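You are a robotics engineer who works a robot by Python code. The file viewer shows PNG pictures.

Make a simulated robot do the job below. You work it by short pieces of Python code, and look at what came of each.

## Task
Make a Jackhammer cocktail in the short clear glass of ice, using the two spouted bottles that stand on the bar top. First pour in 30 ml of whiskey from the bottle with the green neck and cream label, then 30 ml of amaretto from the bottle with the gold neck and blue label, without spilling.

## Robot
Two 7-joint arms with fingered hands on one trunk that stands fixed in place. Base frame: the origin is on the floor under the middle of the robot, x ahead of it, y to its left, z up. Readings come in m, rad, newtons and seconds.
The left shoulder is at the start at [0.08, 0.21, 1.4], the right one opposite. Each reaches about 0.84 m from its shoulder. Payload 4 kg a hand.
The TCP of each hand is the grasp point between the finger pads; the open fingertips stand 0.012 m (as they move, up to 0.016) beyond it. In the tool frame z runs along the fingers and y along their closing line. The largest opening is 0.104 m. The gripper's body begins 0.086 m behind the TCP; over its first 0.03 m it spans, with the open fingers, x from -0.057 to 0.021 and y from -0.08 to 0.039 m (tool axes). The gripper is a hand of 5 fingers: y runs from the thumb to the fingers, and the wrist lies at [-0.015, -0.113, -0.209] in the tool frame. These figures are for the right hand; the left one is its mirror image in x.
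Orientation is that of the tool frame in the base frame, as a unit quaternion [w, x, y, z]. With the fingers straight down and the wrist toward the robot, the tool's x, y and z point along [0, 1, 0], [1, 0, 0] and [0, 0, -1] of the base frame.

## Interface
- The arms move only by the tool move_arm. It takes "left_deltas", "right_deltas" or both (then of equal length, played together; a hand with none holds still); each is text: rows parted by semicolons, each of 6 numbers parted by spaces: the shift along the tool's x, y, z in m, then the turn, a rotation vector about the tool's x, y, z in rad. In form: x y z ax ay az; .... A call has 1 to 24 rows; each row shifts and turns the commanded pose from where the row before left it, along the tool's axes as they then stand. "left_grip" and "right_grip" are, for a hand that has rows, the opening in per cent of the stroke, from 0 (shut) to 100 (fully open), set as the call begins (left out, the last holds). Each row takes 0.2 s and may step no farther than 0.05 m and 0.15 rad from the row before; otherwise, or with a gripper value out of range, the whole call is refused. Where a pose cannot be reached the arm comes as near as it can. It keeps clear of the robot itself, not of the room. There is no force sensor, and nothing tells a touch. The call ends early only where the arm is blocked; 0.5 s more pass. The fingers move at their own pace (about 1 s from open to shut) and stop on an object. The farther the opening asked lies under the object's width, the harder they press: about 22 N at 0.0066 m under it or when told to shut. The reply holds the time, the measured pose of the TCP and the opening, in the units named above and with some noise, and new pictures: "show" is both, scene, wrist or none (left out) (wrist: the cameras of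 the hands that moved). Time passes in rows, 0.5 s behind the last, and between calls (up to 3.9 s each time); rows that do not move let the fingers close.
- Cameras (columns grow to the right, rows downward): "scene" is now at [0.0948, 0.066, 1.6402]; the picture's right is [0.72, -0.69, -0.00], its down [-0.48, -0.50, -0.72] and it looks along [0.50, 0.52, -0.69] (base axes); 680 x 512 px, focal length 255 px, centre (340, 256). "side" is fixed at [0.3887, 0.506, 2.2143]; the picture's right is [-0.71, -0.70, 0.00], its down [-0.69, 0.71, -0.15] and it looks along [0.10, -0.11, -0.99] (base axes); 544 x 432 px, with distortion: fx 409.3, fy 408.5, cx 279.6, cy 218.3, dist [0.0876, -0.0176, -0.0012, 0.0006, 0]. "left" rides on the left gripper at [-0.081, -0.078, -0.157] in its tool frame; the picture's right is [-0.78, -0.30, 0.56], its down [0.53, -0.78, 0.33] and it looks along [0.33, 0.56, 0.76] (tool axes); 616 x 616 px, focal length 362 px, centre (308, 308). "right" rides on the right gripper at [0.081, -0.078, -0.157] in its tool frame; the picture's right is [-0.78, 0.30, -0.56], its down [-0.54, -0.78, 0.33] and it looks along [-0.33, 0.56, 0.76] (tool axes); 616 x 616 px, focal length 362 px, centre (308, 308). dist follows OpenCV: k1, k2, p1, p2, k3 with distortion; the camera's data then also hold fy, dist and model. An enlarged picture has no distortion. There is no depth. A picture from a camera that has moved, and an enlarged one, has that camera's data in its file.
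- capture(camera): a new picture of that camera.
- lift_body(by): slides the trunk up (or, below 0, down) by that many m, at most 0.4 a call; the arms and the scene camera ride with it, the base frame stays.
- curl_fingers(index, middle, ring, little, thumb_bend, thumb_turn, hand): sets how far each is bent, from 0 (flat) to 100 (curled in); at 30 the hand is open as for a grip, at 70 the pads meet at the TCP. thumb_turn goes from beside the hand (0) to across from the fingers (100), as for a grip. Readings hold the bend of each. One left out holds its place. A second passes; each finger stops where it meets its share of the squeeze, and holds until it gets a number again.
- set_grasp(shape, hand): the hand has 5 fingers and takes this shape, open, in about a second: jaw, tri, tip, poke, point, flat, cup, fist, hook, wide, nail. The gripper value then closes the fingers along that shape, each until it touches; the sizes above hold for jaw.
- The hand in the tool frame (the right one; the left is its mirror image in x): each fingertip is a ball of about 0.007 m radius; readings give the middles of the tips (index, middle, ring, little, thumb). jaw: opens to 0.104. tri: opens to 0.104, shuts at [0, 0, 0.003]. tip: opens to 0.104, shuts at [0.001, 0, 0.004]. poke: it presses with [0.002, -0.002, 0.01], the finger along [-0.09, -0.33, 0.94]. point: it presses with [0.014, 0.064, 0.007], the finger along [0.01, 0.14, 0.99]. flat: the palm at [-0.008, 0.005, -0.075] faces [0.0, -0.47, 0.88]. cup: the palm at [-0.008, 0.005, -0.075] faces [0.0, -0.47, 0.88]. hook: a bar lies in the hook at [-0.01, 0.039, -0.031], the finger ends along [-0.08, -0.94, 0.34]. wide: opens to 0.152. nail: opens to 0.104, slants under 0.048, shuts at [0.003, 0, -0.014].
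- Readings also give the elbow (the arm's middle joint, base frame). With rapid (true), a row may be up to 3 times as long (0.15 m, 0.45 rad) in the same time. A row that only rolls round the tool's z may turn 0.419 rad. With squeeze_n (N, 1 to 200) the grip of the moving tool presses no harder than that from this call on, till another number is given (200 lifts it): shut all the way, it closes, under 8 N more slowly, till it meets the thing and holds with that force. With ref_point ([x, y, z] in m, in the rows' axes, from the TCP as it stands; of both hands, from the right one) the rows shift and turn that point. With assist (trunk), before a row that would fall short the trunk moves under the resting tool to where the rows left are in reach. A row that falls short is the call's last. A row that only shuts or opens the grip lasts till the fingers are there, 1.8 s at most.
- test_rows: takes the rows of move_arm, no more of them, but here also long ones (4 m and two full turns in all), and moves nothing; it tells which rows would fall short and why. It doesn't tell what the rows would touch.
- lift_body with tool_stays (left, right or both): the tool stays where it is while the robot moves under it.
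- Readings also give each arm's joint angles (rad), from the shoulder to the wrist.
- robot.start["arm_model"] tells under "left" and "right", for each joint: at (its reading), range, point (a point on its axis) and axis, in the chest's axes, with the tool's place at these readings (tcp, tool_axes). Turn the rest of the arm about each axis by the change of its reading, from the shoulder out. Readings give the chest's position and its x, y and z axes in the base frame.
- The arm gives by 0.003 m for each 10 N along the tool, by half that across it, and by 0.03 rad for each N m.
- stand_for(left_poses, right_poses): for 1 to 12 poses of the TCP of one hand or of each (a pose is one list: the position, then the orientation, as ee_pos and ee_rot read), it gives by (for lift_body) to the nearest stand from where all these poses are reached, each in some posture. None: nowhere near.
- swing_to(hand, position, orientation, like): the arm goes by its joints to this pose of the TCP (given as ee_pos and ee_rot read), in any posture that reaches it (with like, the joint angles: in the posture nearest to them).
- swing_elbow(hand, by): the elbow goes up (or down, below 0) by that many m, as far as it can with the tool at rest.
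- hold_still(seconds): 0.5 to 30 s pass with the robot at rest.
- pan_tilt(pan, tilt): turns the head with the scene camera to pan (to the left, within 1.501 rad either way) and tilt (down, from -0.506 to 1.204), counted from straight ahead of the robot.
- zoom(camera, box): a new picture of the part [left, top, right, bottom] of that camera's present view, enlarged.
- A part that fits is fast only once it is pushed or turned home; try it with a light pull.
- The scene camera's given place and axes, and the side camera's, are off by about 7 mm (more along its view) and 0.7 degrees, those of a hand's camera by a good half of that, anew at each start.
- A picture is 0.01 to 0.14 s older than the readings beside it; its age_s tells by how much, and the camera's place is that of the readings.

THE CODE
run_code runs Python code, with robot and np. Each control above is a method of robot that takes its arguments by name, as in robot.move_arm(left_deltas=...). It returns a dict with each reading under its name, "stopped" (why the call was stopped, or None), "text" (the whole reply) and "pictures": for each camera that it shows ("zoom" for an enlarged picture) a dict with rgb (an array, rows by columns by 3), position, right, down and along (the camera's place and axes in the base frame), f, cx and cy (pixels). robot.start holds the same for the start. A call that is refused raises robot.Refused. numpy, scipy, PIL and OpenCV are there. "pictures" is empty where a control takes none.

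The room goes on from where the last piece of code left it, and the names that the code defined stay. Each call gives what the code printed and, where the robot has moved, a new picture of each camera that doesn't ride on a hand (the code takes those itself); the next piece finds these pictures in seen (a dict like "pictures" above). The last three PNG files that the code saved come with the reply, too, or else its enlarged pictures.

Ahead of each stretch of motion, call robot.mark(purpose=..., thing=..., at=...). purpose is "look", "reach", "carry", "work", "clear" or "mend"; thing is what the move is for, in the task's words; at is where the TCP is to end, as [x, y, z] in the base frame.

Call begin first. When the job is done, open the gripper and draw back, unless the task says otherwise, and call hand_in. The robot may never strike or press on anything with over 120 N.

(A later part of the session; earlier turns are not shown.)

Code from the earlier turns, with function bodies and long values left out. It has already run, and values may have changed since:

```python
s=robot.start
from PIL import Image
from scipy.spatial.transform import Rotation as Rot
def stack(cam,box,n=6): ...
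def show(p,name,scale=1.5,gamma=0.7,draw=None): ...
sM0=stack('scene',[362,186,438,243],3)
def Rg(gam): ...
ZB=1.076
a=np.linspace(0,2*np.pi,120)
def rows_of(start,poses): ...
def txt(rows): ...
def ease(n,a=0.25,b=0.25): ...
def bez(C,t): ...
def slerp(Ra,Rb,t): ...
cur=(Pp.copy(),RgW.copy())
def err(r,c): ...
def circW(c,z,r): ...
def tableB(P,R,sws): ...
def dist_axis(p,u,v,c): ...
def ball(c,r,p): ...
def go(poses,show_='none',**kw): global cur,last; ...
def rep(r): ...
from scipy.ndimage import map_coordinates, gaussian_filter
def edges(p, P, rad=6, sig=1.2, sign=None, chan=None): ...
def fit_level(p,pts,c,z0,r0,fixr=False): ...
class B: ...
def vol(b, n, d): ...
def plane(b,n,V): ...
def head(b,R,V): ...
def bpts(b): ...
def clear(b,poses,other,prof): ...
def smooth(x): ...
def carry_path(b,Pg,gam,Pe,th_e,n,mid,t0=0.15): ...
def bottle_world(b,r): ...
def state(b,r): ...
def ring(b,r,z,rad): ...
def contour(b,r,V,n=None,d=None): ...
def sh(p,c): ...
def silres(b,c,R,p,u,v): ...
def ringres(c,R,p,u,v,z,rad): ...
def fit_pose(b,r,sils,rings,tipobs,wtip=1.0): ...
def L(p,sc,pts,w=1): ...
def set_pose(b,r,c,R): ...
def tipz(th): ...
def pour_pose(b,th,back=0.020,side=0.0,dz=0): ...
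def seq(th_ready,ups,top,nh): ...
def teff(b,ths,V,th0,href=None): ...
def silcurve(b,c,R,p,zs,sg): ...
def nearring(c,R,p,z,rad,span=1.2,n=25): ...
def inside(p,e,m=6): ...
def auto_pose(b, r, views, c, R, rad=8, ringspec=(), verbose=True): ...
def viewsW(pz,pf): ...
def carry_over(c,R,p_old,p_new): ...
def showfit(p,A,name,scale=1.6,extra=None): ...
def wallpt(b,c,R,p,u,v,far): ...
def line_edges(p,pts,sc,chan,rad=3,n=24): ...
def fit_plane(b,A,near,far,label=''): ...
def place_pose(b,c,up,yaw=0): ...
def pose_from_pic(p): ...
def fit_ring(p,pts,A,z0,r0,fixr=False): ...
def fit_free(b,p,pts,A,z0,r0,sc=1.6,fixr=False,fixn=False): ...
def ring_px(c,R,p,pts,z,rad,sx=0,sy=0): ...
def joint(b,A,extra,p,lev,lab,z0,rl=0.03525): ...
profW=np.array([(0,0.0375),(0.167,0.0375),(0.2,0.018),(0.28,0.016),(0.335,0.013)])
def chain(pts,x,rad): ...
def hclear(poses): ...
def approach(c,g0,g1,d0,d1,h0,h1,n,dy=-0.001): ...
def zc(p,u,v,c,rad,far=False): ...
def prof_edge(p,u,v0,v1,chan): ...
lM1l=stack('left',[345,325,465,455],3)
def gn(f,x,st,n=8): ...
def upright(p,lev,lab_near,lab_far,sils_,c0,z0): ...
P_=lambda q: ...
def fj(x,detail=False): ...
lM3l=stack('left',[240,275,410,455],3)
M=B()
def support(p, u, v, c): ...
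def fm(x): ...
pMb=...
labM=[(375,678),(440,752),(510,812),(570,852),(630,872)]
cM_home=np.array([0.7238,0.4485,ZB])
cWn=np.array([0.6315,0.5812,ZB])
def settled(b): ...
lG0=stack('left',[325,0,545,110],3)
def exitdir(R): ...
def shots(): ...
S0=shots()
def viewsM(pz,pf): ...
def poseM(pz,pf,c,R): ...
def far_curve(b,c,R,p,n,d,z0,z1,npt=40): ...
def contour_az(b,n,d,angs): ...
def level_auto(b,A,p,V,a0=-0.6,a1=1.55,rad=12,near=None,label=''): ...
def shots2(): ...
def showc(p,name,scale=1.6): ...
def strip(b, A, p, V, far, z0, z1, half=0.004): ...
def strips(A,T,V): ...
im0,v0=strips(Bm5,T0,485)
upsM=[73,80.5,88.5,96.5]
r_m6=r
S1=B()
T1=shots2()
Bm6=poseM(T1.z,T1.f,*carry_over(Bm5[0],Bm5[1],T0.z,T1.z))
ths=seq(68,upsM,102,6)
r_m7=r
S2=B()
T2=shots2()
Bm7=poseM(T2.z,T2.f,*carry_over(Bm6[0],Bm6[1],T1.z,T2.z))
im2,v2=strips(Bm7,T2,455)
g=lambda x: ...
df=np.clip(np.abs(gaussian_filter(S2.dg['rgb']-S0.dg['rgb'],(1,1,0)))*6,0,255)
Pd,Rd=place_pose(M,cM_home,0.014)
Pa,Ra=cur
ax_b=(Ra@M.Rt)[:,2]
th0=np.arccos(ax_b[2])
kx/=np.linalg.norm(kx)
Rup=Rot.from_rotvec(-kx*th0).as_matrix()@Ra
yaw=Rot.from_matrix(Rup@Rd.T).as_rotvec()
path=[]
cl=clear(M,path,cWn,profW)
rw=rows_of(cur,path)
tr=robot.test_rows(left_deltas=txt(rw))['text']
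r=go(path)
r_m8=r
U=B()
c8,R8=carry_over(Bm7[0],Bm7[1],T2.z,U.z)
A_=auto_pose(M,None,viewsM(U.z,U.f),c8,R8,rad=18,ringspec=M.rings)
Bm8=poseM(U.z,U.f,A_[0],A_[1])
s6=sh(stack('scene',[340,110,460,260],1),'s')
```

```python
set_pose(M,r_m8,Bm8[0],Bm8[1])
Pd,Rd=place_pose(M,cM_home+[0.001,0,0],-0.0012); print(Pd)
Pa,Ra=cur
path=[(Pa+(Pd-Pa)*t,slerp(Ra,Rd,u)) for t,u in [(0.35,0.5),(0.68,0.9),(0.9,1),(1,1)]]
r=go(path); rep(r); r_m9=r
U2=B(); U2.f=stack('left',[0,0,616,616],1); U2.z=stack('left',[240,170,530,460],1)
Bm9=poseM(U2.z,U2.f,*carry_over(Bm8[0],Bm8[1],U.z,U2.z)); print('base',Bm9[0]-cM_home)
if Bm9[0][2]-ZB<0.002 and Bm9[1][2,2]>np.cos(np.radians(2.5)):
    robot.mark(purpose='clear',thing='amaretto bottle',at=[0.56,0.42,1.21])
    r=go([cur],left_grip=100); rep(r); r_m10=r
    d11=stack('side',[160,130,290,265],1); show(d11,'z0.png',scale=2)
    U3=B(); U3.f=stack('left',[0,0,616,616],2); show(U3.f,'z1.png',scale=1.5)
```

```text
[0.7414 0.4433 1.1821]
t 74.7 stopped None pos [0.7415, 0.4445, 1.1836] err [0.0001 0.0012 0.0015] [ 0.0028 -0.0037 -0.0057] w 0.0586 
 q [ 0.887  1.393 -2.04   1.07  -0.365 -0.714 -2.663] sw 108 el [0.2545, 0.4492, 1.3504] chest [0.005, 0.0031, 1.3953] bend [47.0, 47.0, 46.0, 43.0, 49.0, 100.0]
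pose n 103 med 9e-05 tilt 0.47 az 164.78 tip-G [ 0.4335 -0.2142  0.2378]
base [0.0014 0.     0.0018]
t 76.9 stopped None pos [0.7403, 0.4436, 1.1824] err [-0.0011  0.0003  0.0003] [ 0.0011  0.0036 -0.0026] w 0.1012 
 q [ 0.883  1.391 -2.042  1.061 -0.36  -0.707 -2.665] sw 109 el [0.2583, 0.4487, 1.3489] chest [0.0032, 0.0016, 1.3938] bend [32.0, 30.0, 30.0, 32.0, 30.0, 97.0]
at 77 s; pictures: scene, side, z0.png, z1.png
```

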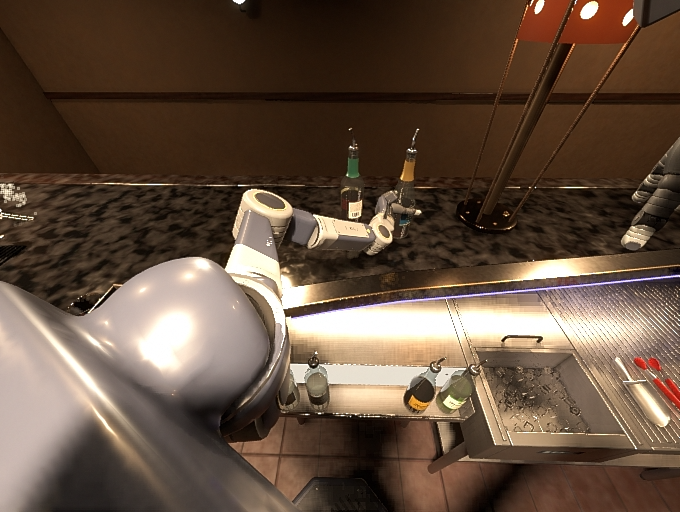

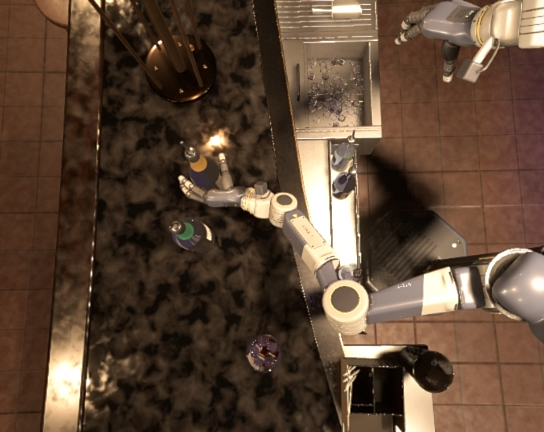

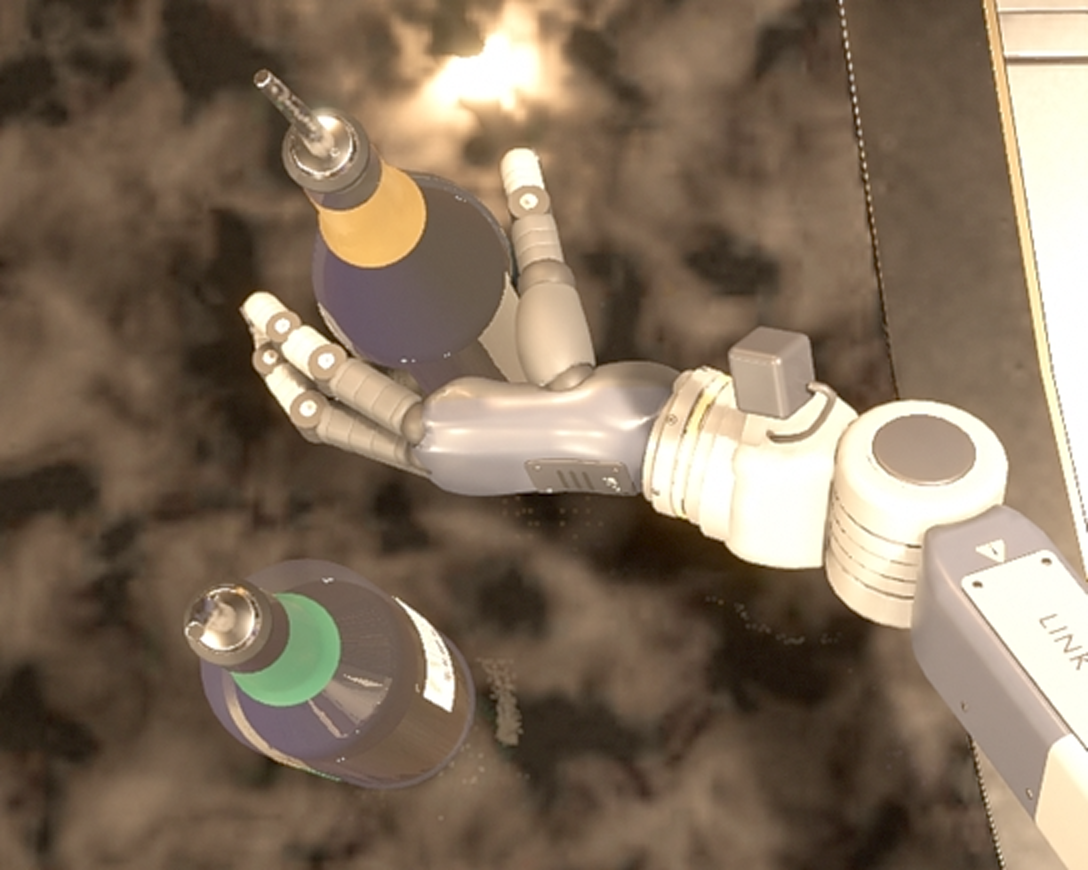

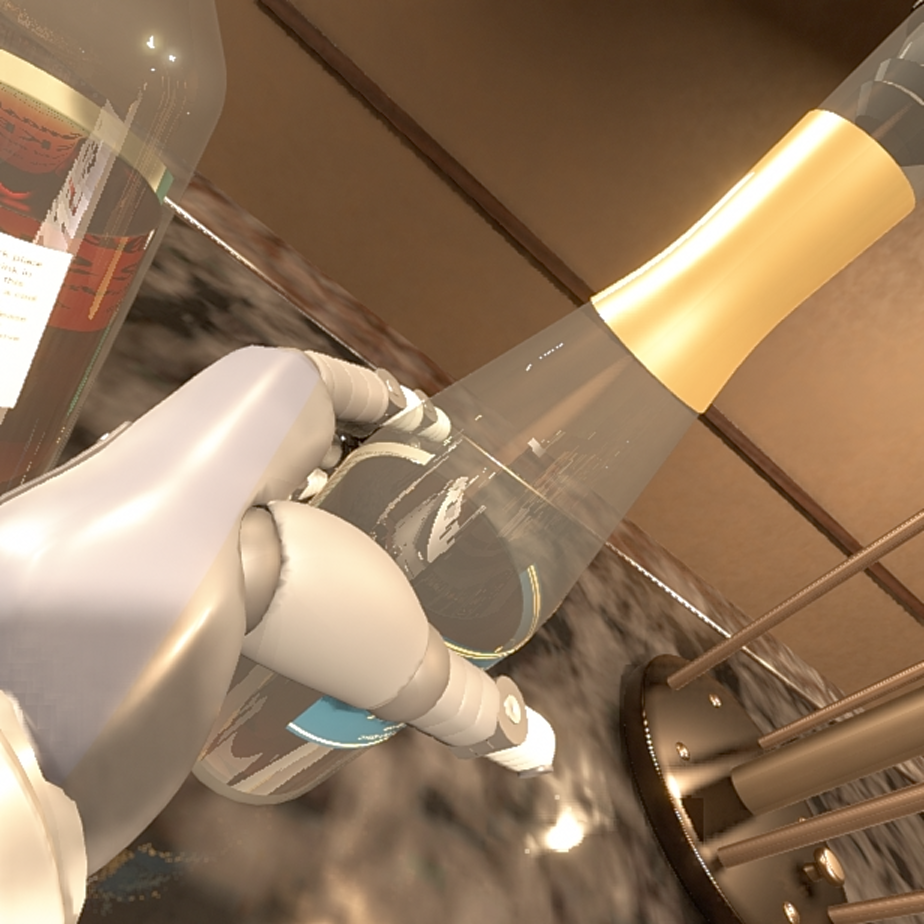

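```python
cM=np.array([0.7235,0.4465,ZB])
Pa,Ra=cur; g0=np.degrees(np.arctan2(Ra[1,2],Ra[0,2])); Rl=Rg(g0).T@Ra
e0=Rg(g0).T@(Pa-cM); print(g0,e0)
path=[]
for t in ease(12,0.35,0.3):
    dep=e0[2]-0.215*t; w=smooth(t/0.45)
    g=g0+(7-g0)*w; Rr=Rg(g)
    P=cM+Rr@np.array([e0[0]-0.04*smooth((t-0.3)/0.7),e0[1]*(1-w)-0.004*w,dep])
    path.append((P,Rr@Rl))
hc=hclear(path); print(np.c_[[p for p,_ in path],hc]); print('now',hclear([cur]))
tr=robot.test_rows(left_deltas=txt(rows_of(cur,path)))['text']; print(tr)
assert 'every row' in tr and hc[:,1].min()>0.018 and np.all(np.diff(hc[:,2])>0)
robot.mark(purpose='clear',thing='amaretto bottle',at=[float(v) for v in path[-1][0]])
r=go(path); rep(r); r_end=r
E=B(); E.f=stack('left',[0,0,616,616],2); show(E.f,'z0.png',scale=1.5)
E.s=stack('scene',[362,186,438,243],3); show(E.s,'z1.png')
E.d=stack('side',[150,125,330,390],2); show(E.d,'z2.png',scale=2.2)
```

```text
-12.3224143212621 [-0.1061  0.0006  0.0182]
[[0.7383 0.4439 1.1821 0.0667 0.0432 0.0006]
 [0.729  0.4458 1.1821 0.0667 0.0393 0.0037]
 [0.7134 0.4477 1.1821 0.0667 0.032  0.0085]
 [0.6912 0.4458 1.1821 0.0667 0.0276 0.0143]
 [0.6653 0.438  1.1828 0.0675 0.0333 0.0287]
 [0.6395 0.4322 1.1887 0.0733 0.0412 0.0495]
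 [0.6132 0.4289 1.1981 0.0828 0.0498 0.0744]
 [0.587  0.4257 1.2085 0.0932 0.0622 0.1   ]
 [0.5614 0.4226 1.2171 0.1018 0.0785 0.1258]
 [0.5432 0.4203 1.221  0.1057 0.0918 0.1442]
 [0.5323 0.419  1.222  0.1067 0.1003 0.155 ]
 [0.5286 0.4185 1.2221 0.1067 0.1031 0.1586]]
now [[ 0.0667  0.0446 -0.0005]]
every row is in reach
left fingertips at the last pose, as now bent (base frame): [[0.526, 0.477, 1.23], [0.523, 0.479, 1.213], [0.516, 0.479, 1.198], [0.496, 0.474, 1.186], [0.537, 0.36, 1.22]]
t 79.6 stopped None pos [0.5291, 0.4205, 1.2227] err [0.0005 0.002  0.0006] [-0.0034  0.0006 -0.0006] w 0.1012 
 q [ 1.203  1.487 -2.155  1.951 -0.185 -1.564 -2.793] sw 106 el [0.174, 0.4978, 1.3831] chest [0.0043, 0.0033, 1.3978] bend [32.0, 30.0, 30.0, 32.0, 30.0, 97.0]
at 80 s; pictures: scene, side, z0.png, z1.png, z2.png
```

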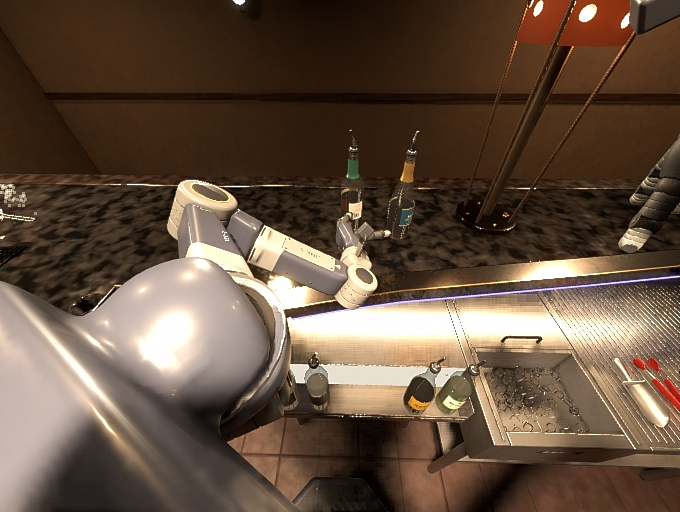

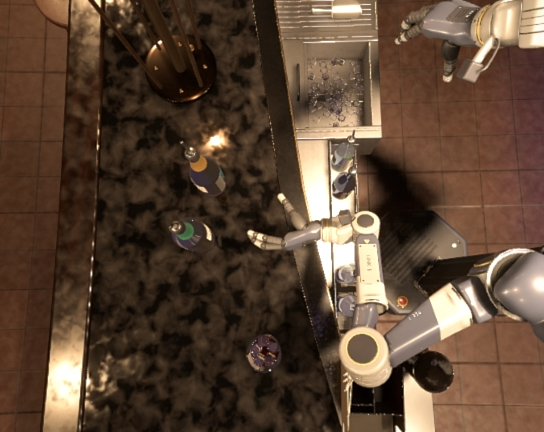

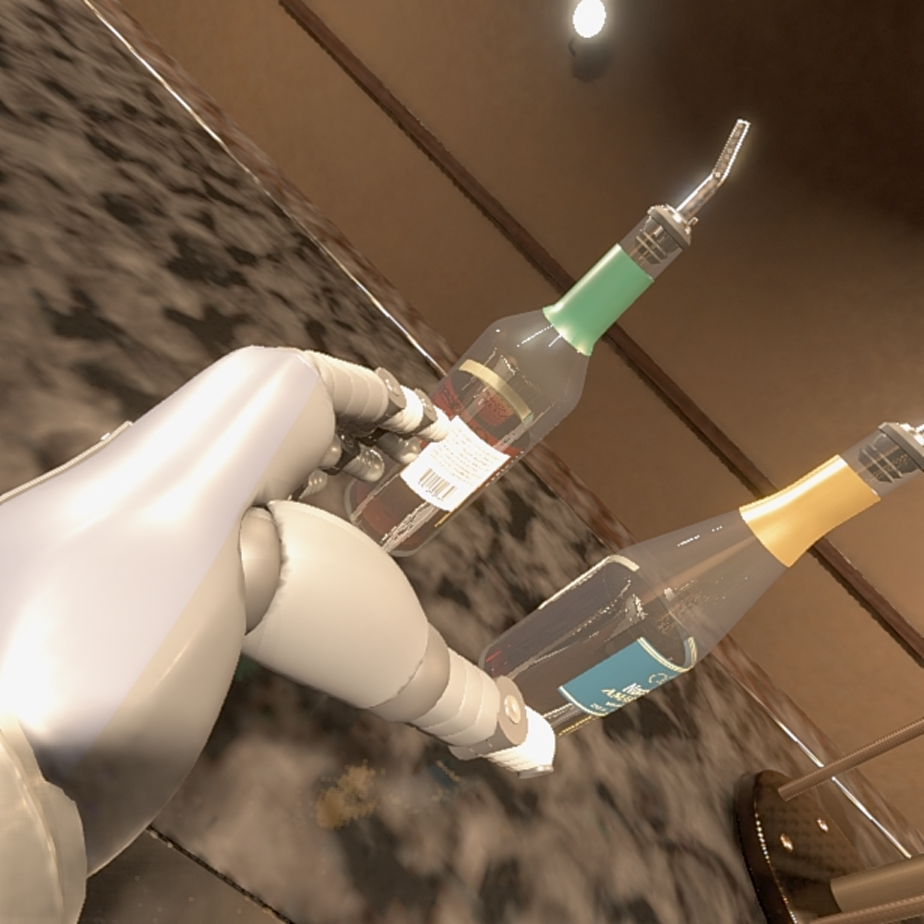

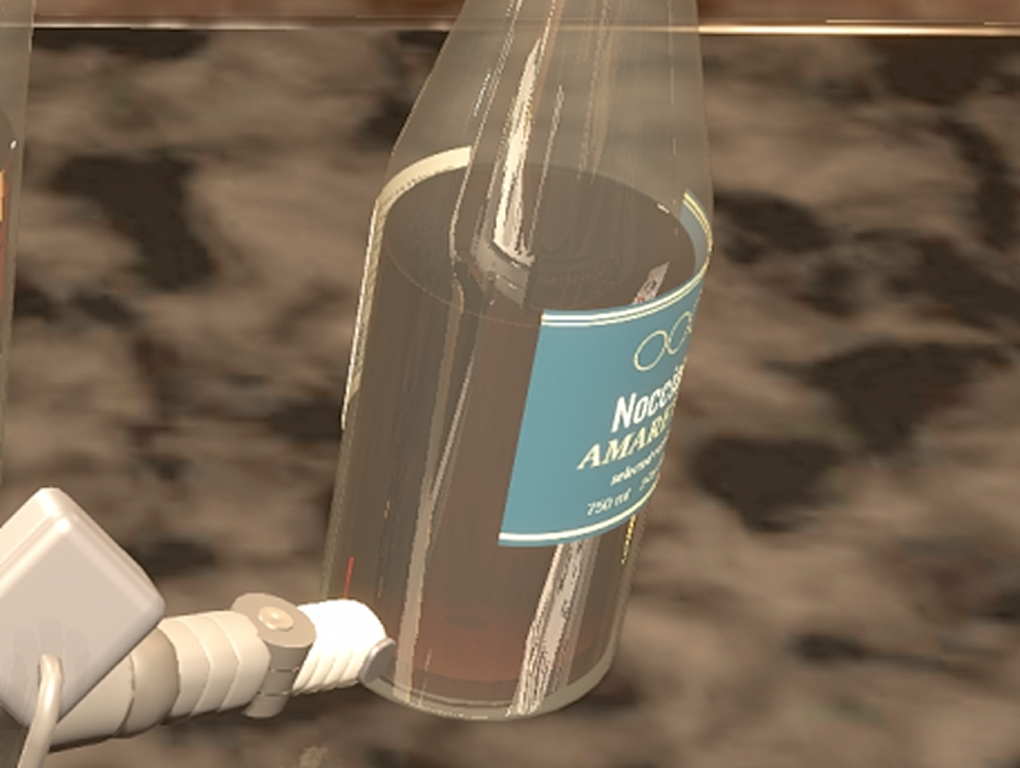

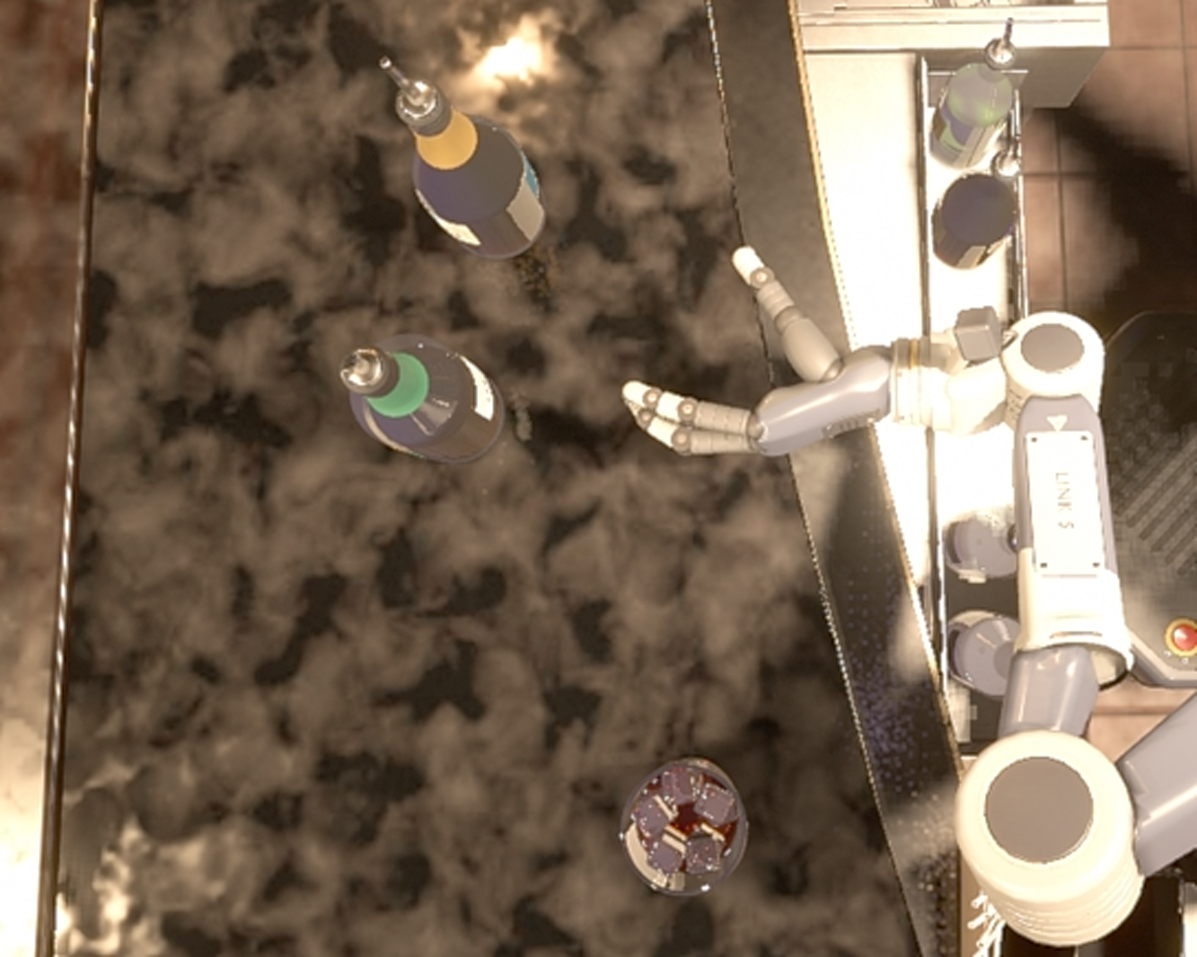

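```python
E.l=stack('left',[375,355,480,460],4); show(E.l,'z0.png',scale=1.6); showc(E.l,'z1.png')
x0=sM0['rgb'][70:250,220:490]; x1=E.s['rgb'][70:250,220:490]
def enh(x): m=gaussian_filter(x,(20,20,0)); return np.clip(m*0.8+40+(x-m)*3,0,255)
Image.fromarray(np.hstack([enh(x0),enh(x1)]).astype(np.uint8)).resize((1620,540),Image.LANCZOS).save('z2.png')
```

```text
at 80 s; pictures: z0.png, z1.png, z2.png
```

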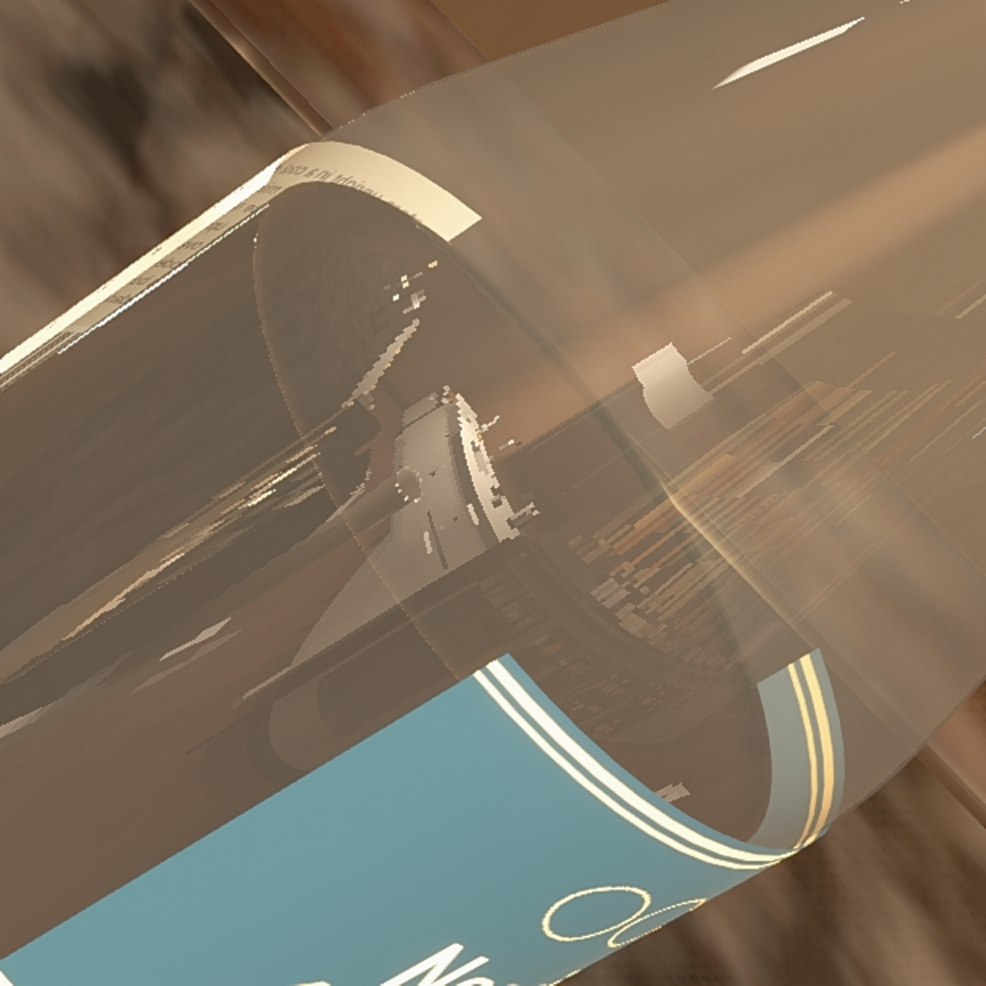

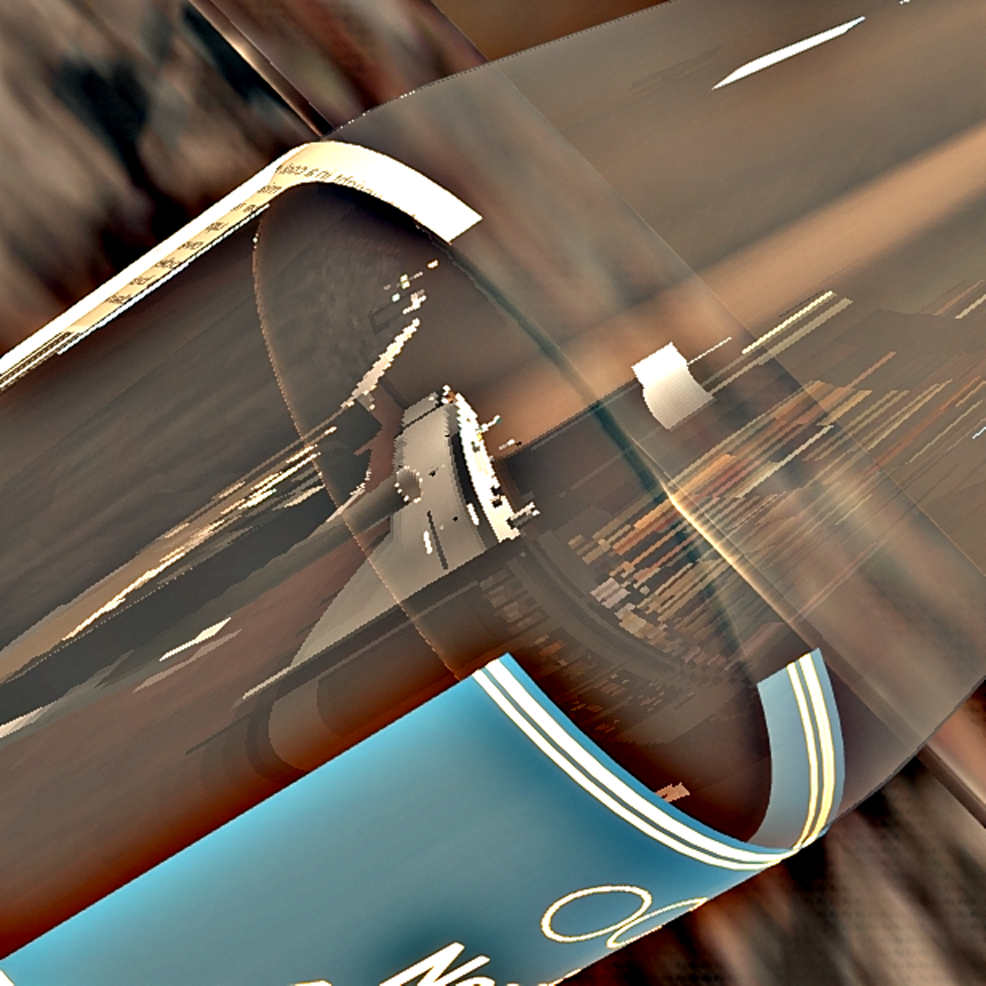

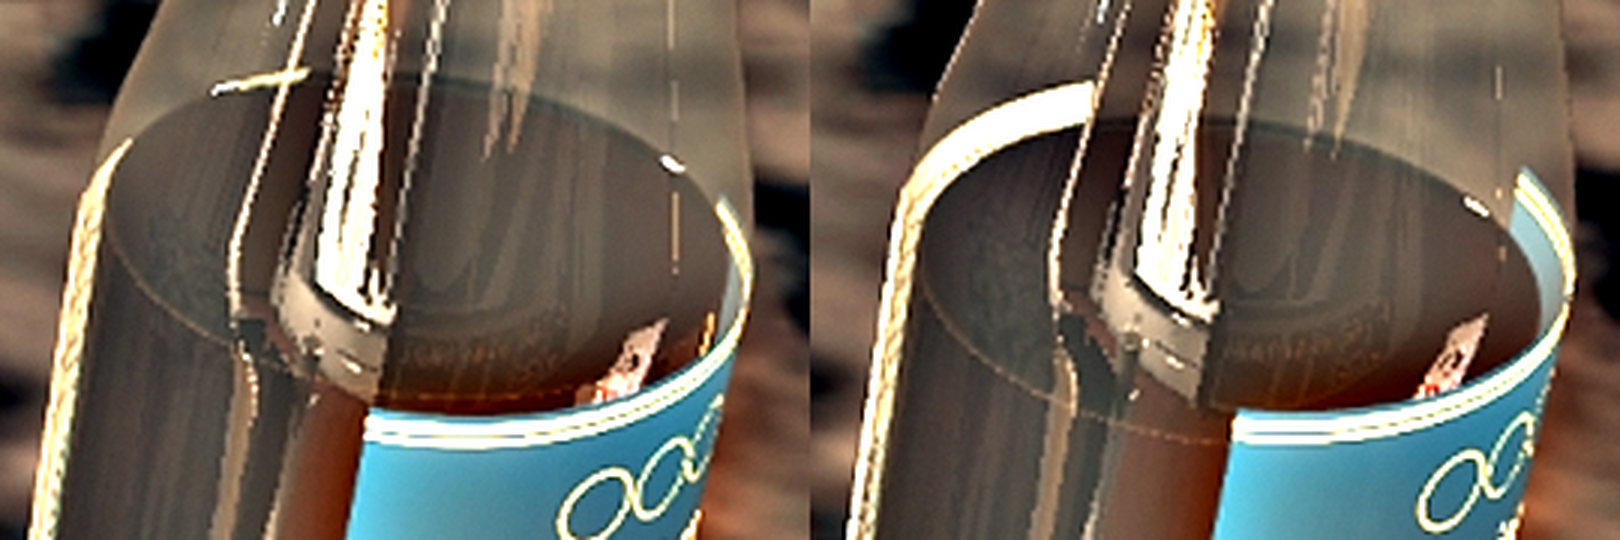

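```python
setsM=[
 dict(p=lM3l,k=1,lev=pMb,lab=labM+[(712,615),(731,740),(722,810)],bk=[(250,76),(342,86),(428,168)],c=[0.7235,0.4485],a=0),
 dict(p=lM1l,k=1.6,lev=[(280,156),(261,195),(272,280),(310,390),(440,610),(520,735),(600,822),(660,852),(697,810),(686,740),(600,540),(500,378),(375,215),(325,170)],lab=[(412,605),(470,697),(540,787),(600,845),(660,886),(708,830),(688,738)],bk=[(240,149),(270,156),(425,270)],c=[0.7234,0.4479],a=0),
 dict(p=E.l,k=2.2,lev=[(315,182),(275,197),(254,255),(268,345),(302,440),(345,517),(400,605),(455,675),(747,840),(772,780),(757,684),(668,488),(560,352),(450,242),(380,197)],lab=[(508,654),(570,724),(640,782),(710,830),(775,849),(845,775),(838,710),(819,649)],bk=[(330,141),(400,163),(481,218)],c=[0.7235,0.4465],a=1)]
def fjm(x,detail=False):
    out=[]
    for i,S_ in enumerate(setsM):
        y=x[6+5*i:11+5*i]; p=S_['p']; R=Rot.from_rotvec([y[3],y[4],0]).as_matrix(); c=np.array([y[0],y[1],ZB+0.12+y[2]])-R[:,2]*0.12; k=S_['k']
        parts=[k*ring_px(c,R,p,P_(S_['lev']),x[S_['a']],x[4+S_['a']]),k*ring_px(c,R,p,P_(S_['lab']),x[2],0.0393),k*ring_px(c,R,p,P_(S_['bk']),x[3],0.0393),0.015*y[3:5],[0.05*y[2]],0.02*(y[:2]-S_['c'])]
        if detail: print([np.round(np.array(q)*1000,1) for q in parts[:3]])
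        out+=parts
    return np.concatenate(out)
x0=np.r_[0.1206,0.1136,0.1195,0.1195,0.0366,0.0371,np.concatenate([[*S_['c'],0,0,0] for S_ in setsM])]
x,e=gn(fjm,x0,[1e-4]*6+([1e-4]*3+[1e-3]*2)*3,n=7); print(np.round(x*1000,2),e.std()*1000); fjm(x,True)
print('drop mm',(x[0]-x[1])*1000,'ml',(x[0]-x[1])*np.pi*((x[4]+x[5])/2)**2*1e6)
# scene pictures, near edge against the label's top
c0=np.array([0.7232,0.4455]); c1=np.array([0.7228,0.4435])
f_=lambda u,v,o:((u-o)/3+220-0.33,v/3+70-0.33)
b=zc(sM0,*f_(330,383,0),c0,0.0366)-zc(sM0,*f_(450,416,0),c0,0.0393); a_=zc(E.s,*f_(1150,433,810),c1,0.0371)-zc(E.s,*f_(1270,413,810),c1,0.0393)
print('scene drop',(b-a_)*1000,(b-a_)*np.pi*0.0369**2*1e6)
fin=robot.capture(camera='side')['pictures']['side']['rgb'].astype(float); st0=s['pictures']['side']['rgb'].astype(float)
df=np.clip(np.abs(gaussian_filter(fin-st0,(0.7,0.7,0)))*5,0,255)
Image.fromarray(np.hstack([fin,df]).astype(np.uint8)).resize((1632,648),Image.LANCZOS).save('z0.png')
```

```text
[121.16 114.65 120.67 119.15  36.43  36.84 721.65 448.73  -0.14   5.36  -7.95 724.56 448.55  -1.44  -1.93  -7.25 724.91 446.19   1.57  -8.35  -9.28] 0.2957182898411962
[array([-0.1, -0. , -0.1, -0. , -0.1, -0. , -0. ,  0.2,  0.4,  0.1, -0.2,  0.1, -0.2, -0.3, -0.1,  0.8,  0.4,  0.1]), array([-0.1, -0.1, -0. , -0.1, -0.1, -0.1,  0.2,  0.2]), array([ 0.8, -1.3, -0.3])]
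[array([-0.4,  0.1, -0.1, -0.3,  0.7, -0.1, -0.2,  0.2, -0.1, -0.1,  0.2,  0.5,  0.1, -0.2]), array([ 0.1, -0.1, -0.2,  0. , -0.1,  0. ,  0.1]), array([-0. ,  0.8, -0.9])]
[array([-0.2, -0.1,  0.1,  0.2, -0.1,  0.1, -0.2, -0.2,  0.2,  0.3,  0.3, -0.3,  0.2, -0.3, -0.4]), array([ 0.3, -0. ,  0.2, -0.2, -0.1, -0.3, -0.3, -0.2]), array([0.1, 0.4, 0.6])]
drop mm 6.503497684213169 ml 27.418611994624076
scene drop 6.5835996754113335 28.162163800532678
at 80 s; pictures: z0.png
```

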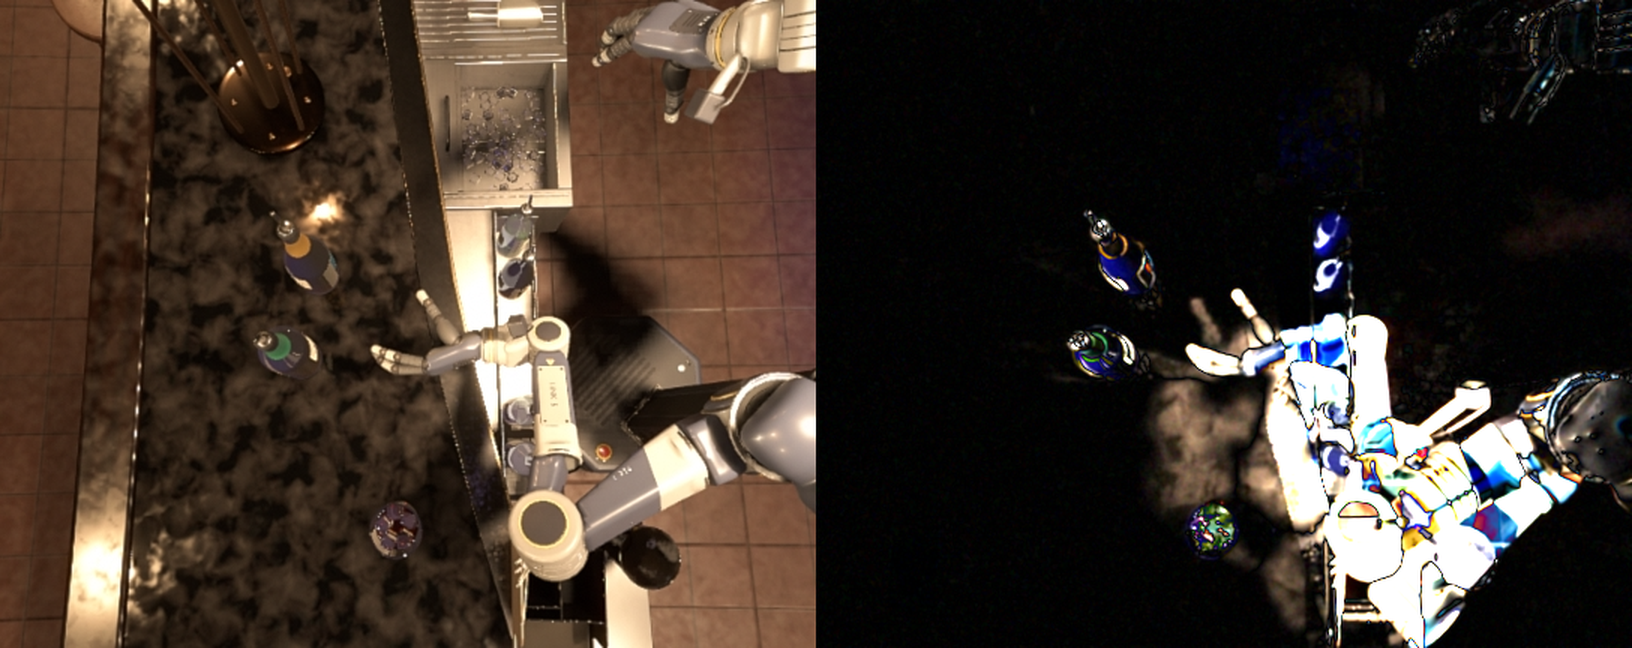

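```python
setsM[0]['bk']=[]; setsM[1]['bk']=[]; setsM[2]['bk']=[]
def fjm2(x,detail=False):
    out=[]
    for i,S_ in enumerate(setsM):
        y=x[5+5*i:10+5*i]; p=S_['p']; R=Rot.from_rotvec([y[3],y[4],0]).as_matrix(); c=np.array([y[0],y[1],ZB+0.12+y[2]])-R[:,2]*0.12; k=S_['k']
        parts=[k*ring_px(c,R,p,P_(S_['lev']),x[S_['a']],x[3+S_['a']]),k*ring_px(c,R,p,P_(S_['lab']),x[2],0.0393),0.015*y[3:5],[0.05*y[2]],0.02*(y[:2]-S_['c'])]
        out+=parts
    return np.concatenate(out)
x0=np.r_[0.1206,0.1136,0.1195,0.0366,0.0371,np.concatenate([[*S_['c'],0,0,0] for S_ in setsM])]
x,e=gn(fjm2,x0,[1e-4]*5+([1e-4]*3+[1e-3]*2)*3,n=7); print(np.round(x*1000,2),e.std()*1000)
print('drop mm',(x[0]-x[1])*1000,'ml',(x[0]-x[1])*np.pi*((x[3]+x[4])/2)**2*1e6)
showc(lG0,'z0.png'); 
def crop(p,box): 
    q=dict(p); q['rgb']=p['rgb'][box[1]:box[3],box[0]:box[2]]; q['cx']=p['cx']-box[0]; q['cy']=p['cy']-box[1]; return q
gs=[crop(S_.s,[140,300,380,450]) for S_ in (S0,S1,S2)]
Image.fromarray(np.vstack([enh(q['rgb']) for q in gs]).astype(np.uint8)).resize((720,1350),Image.LANCZOS).save('z1.png')
showc(crop(U.z,[0,220,400,616]),'z2.png',scale=2.4)
```

```text
[121.73 114.62 121.07  36.41  36.67 721.29 448.64  -0.65  -1.53  -4.38 722.75 447.99  -1.55  -5.6   -2.61 723.47 445.67   2.2    1.24  -8.2 ] 0.16568171595063932
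drop mm 7.111352514817218 ml 29.82475869849539
at 80 s; pictures: z0.png, z1.png, z2.png
```

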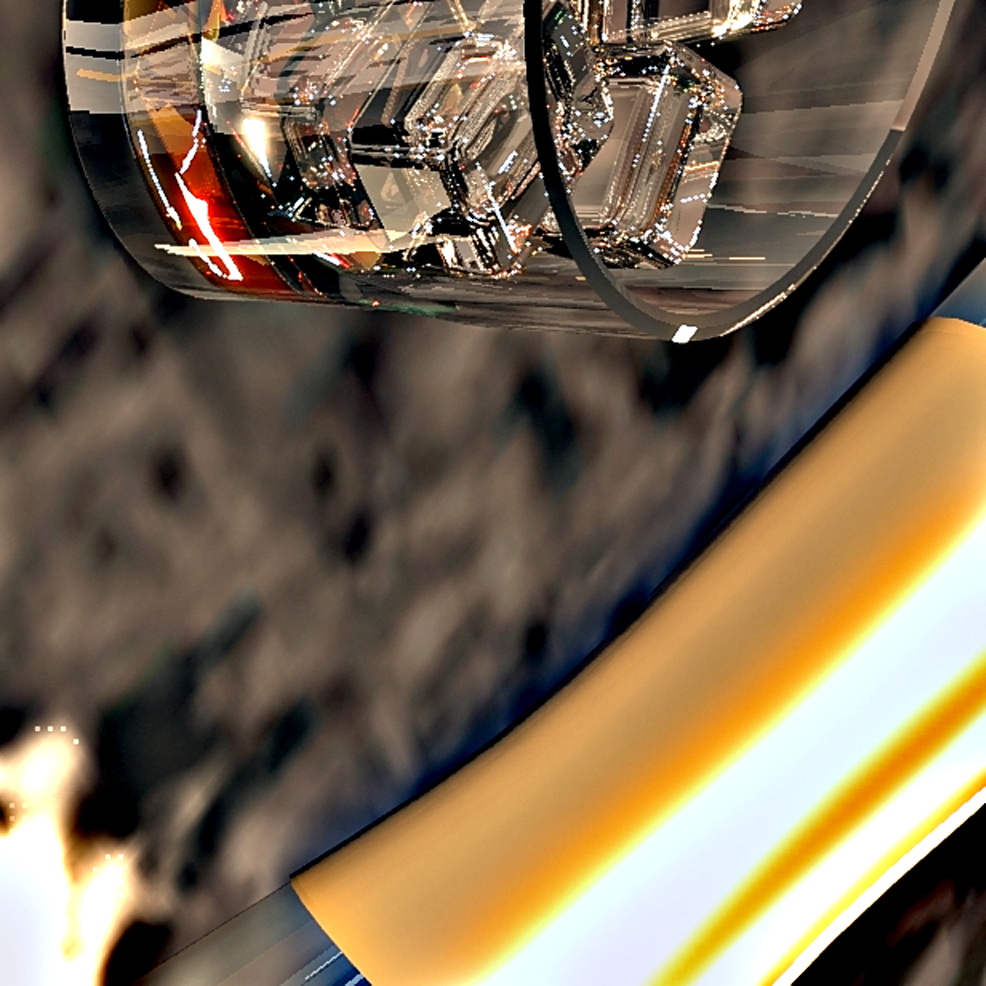

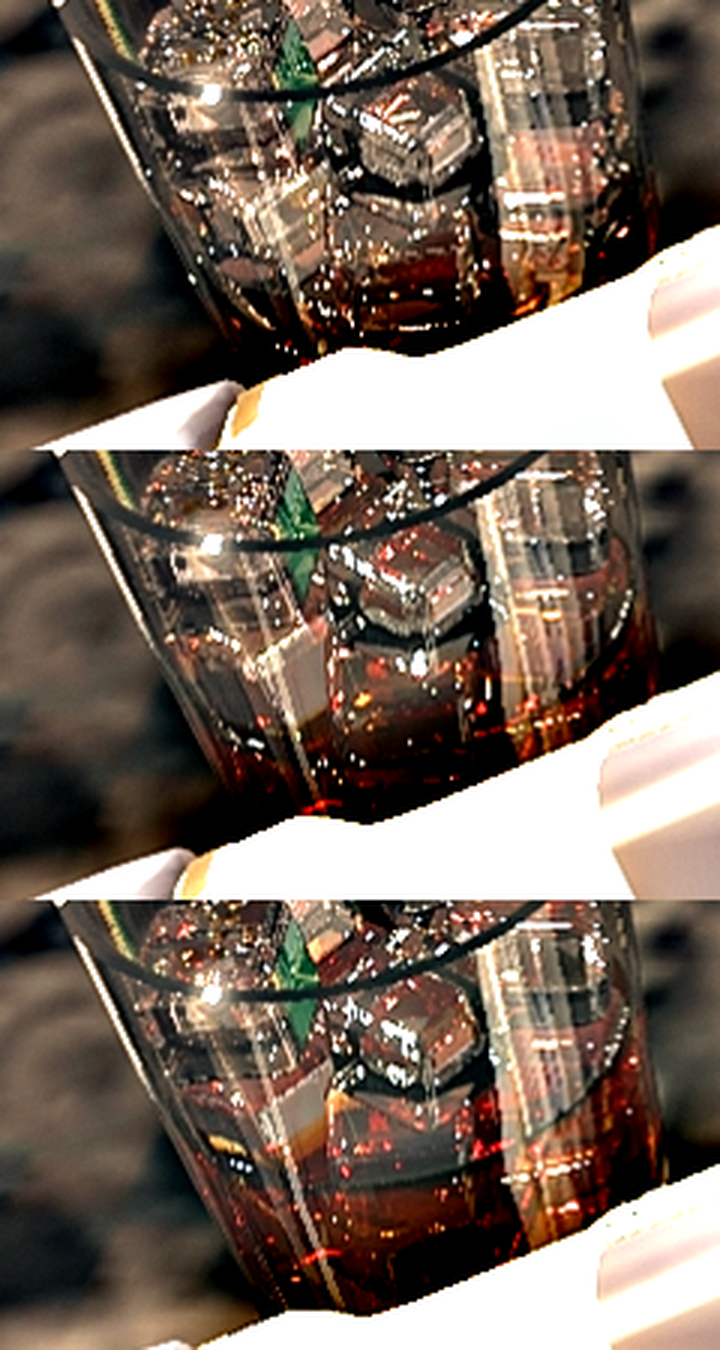

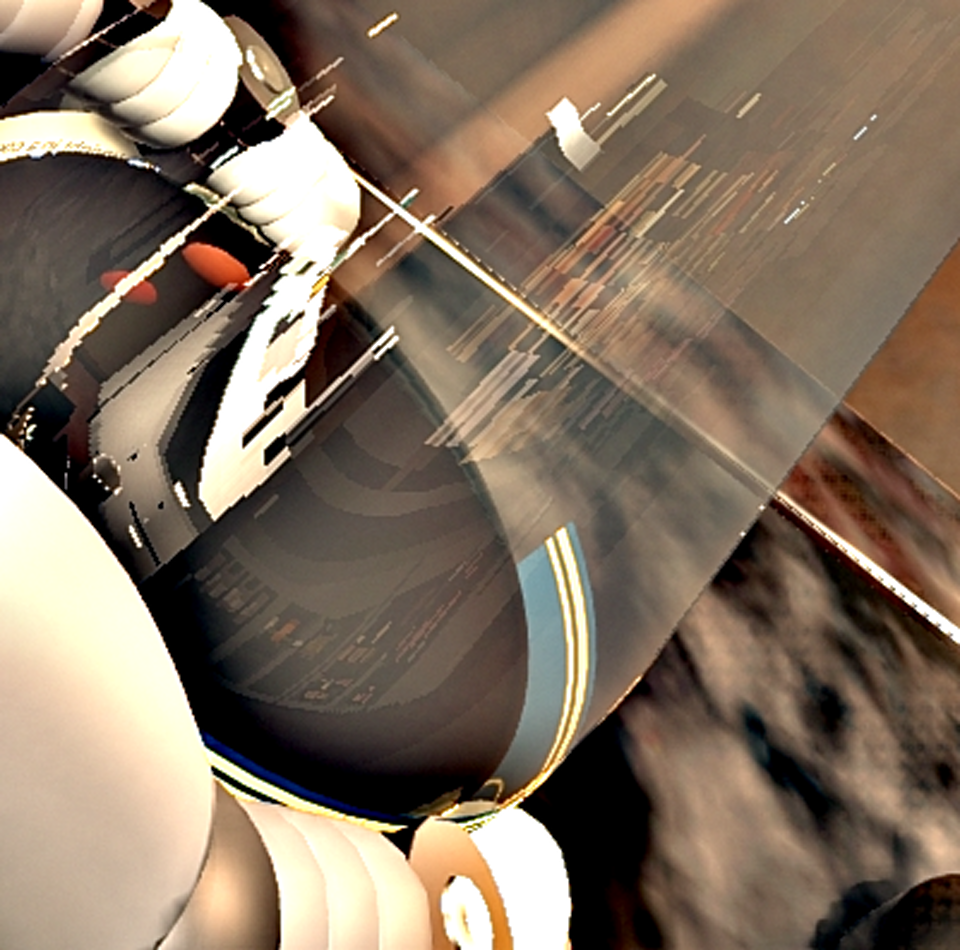

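Request:
hand_in()

```text
Handed in.
```

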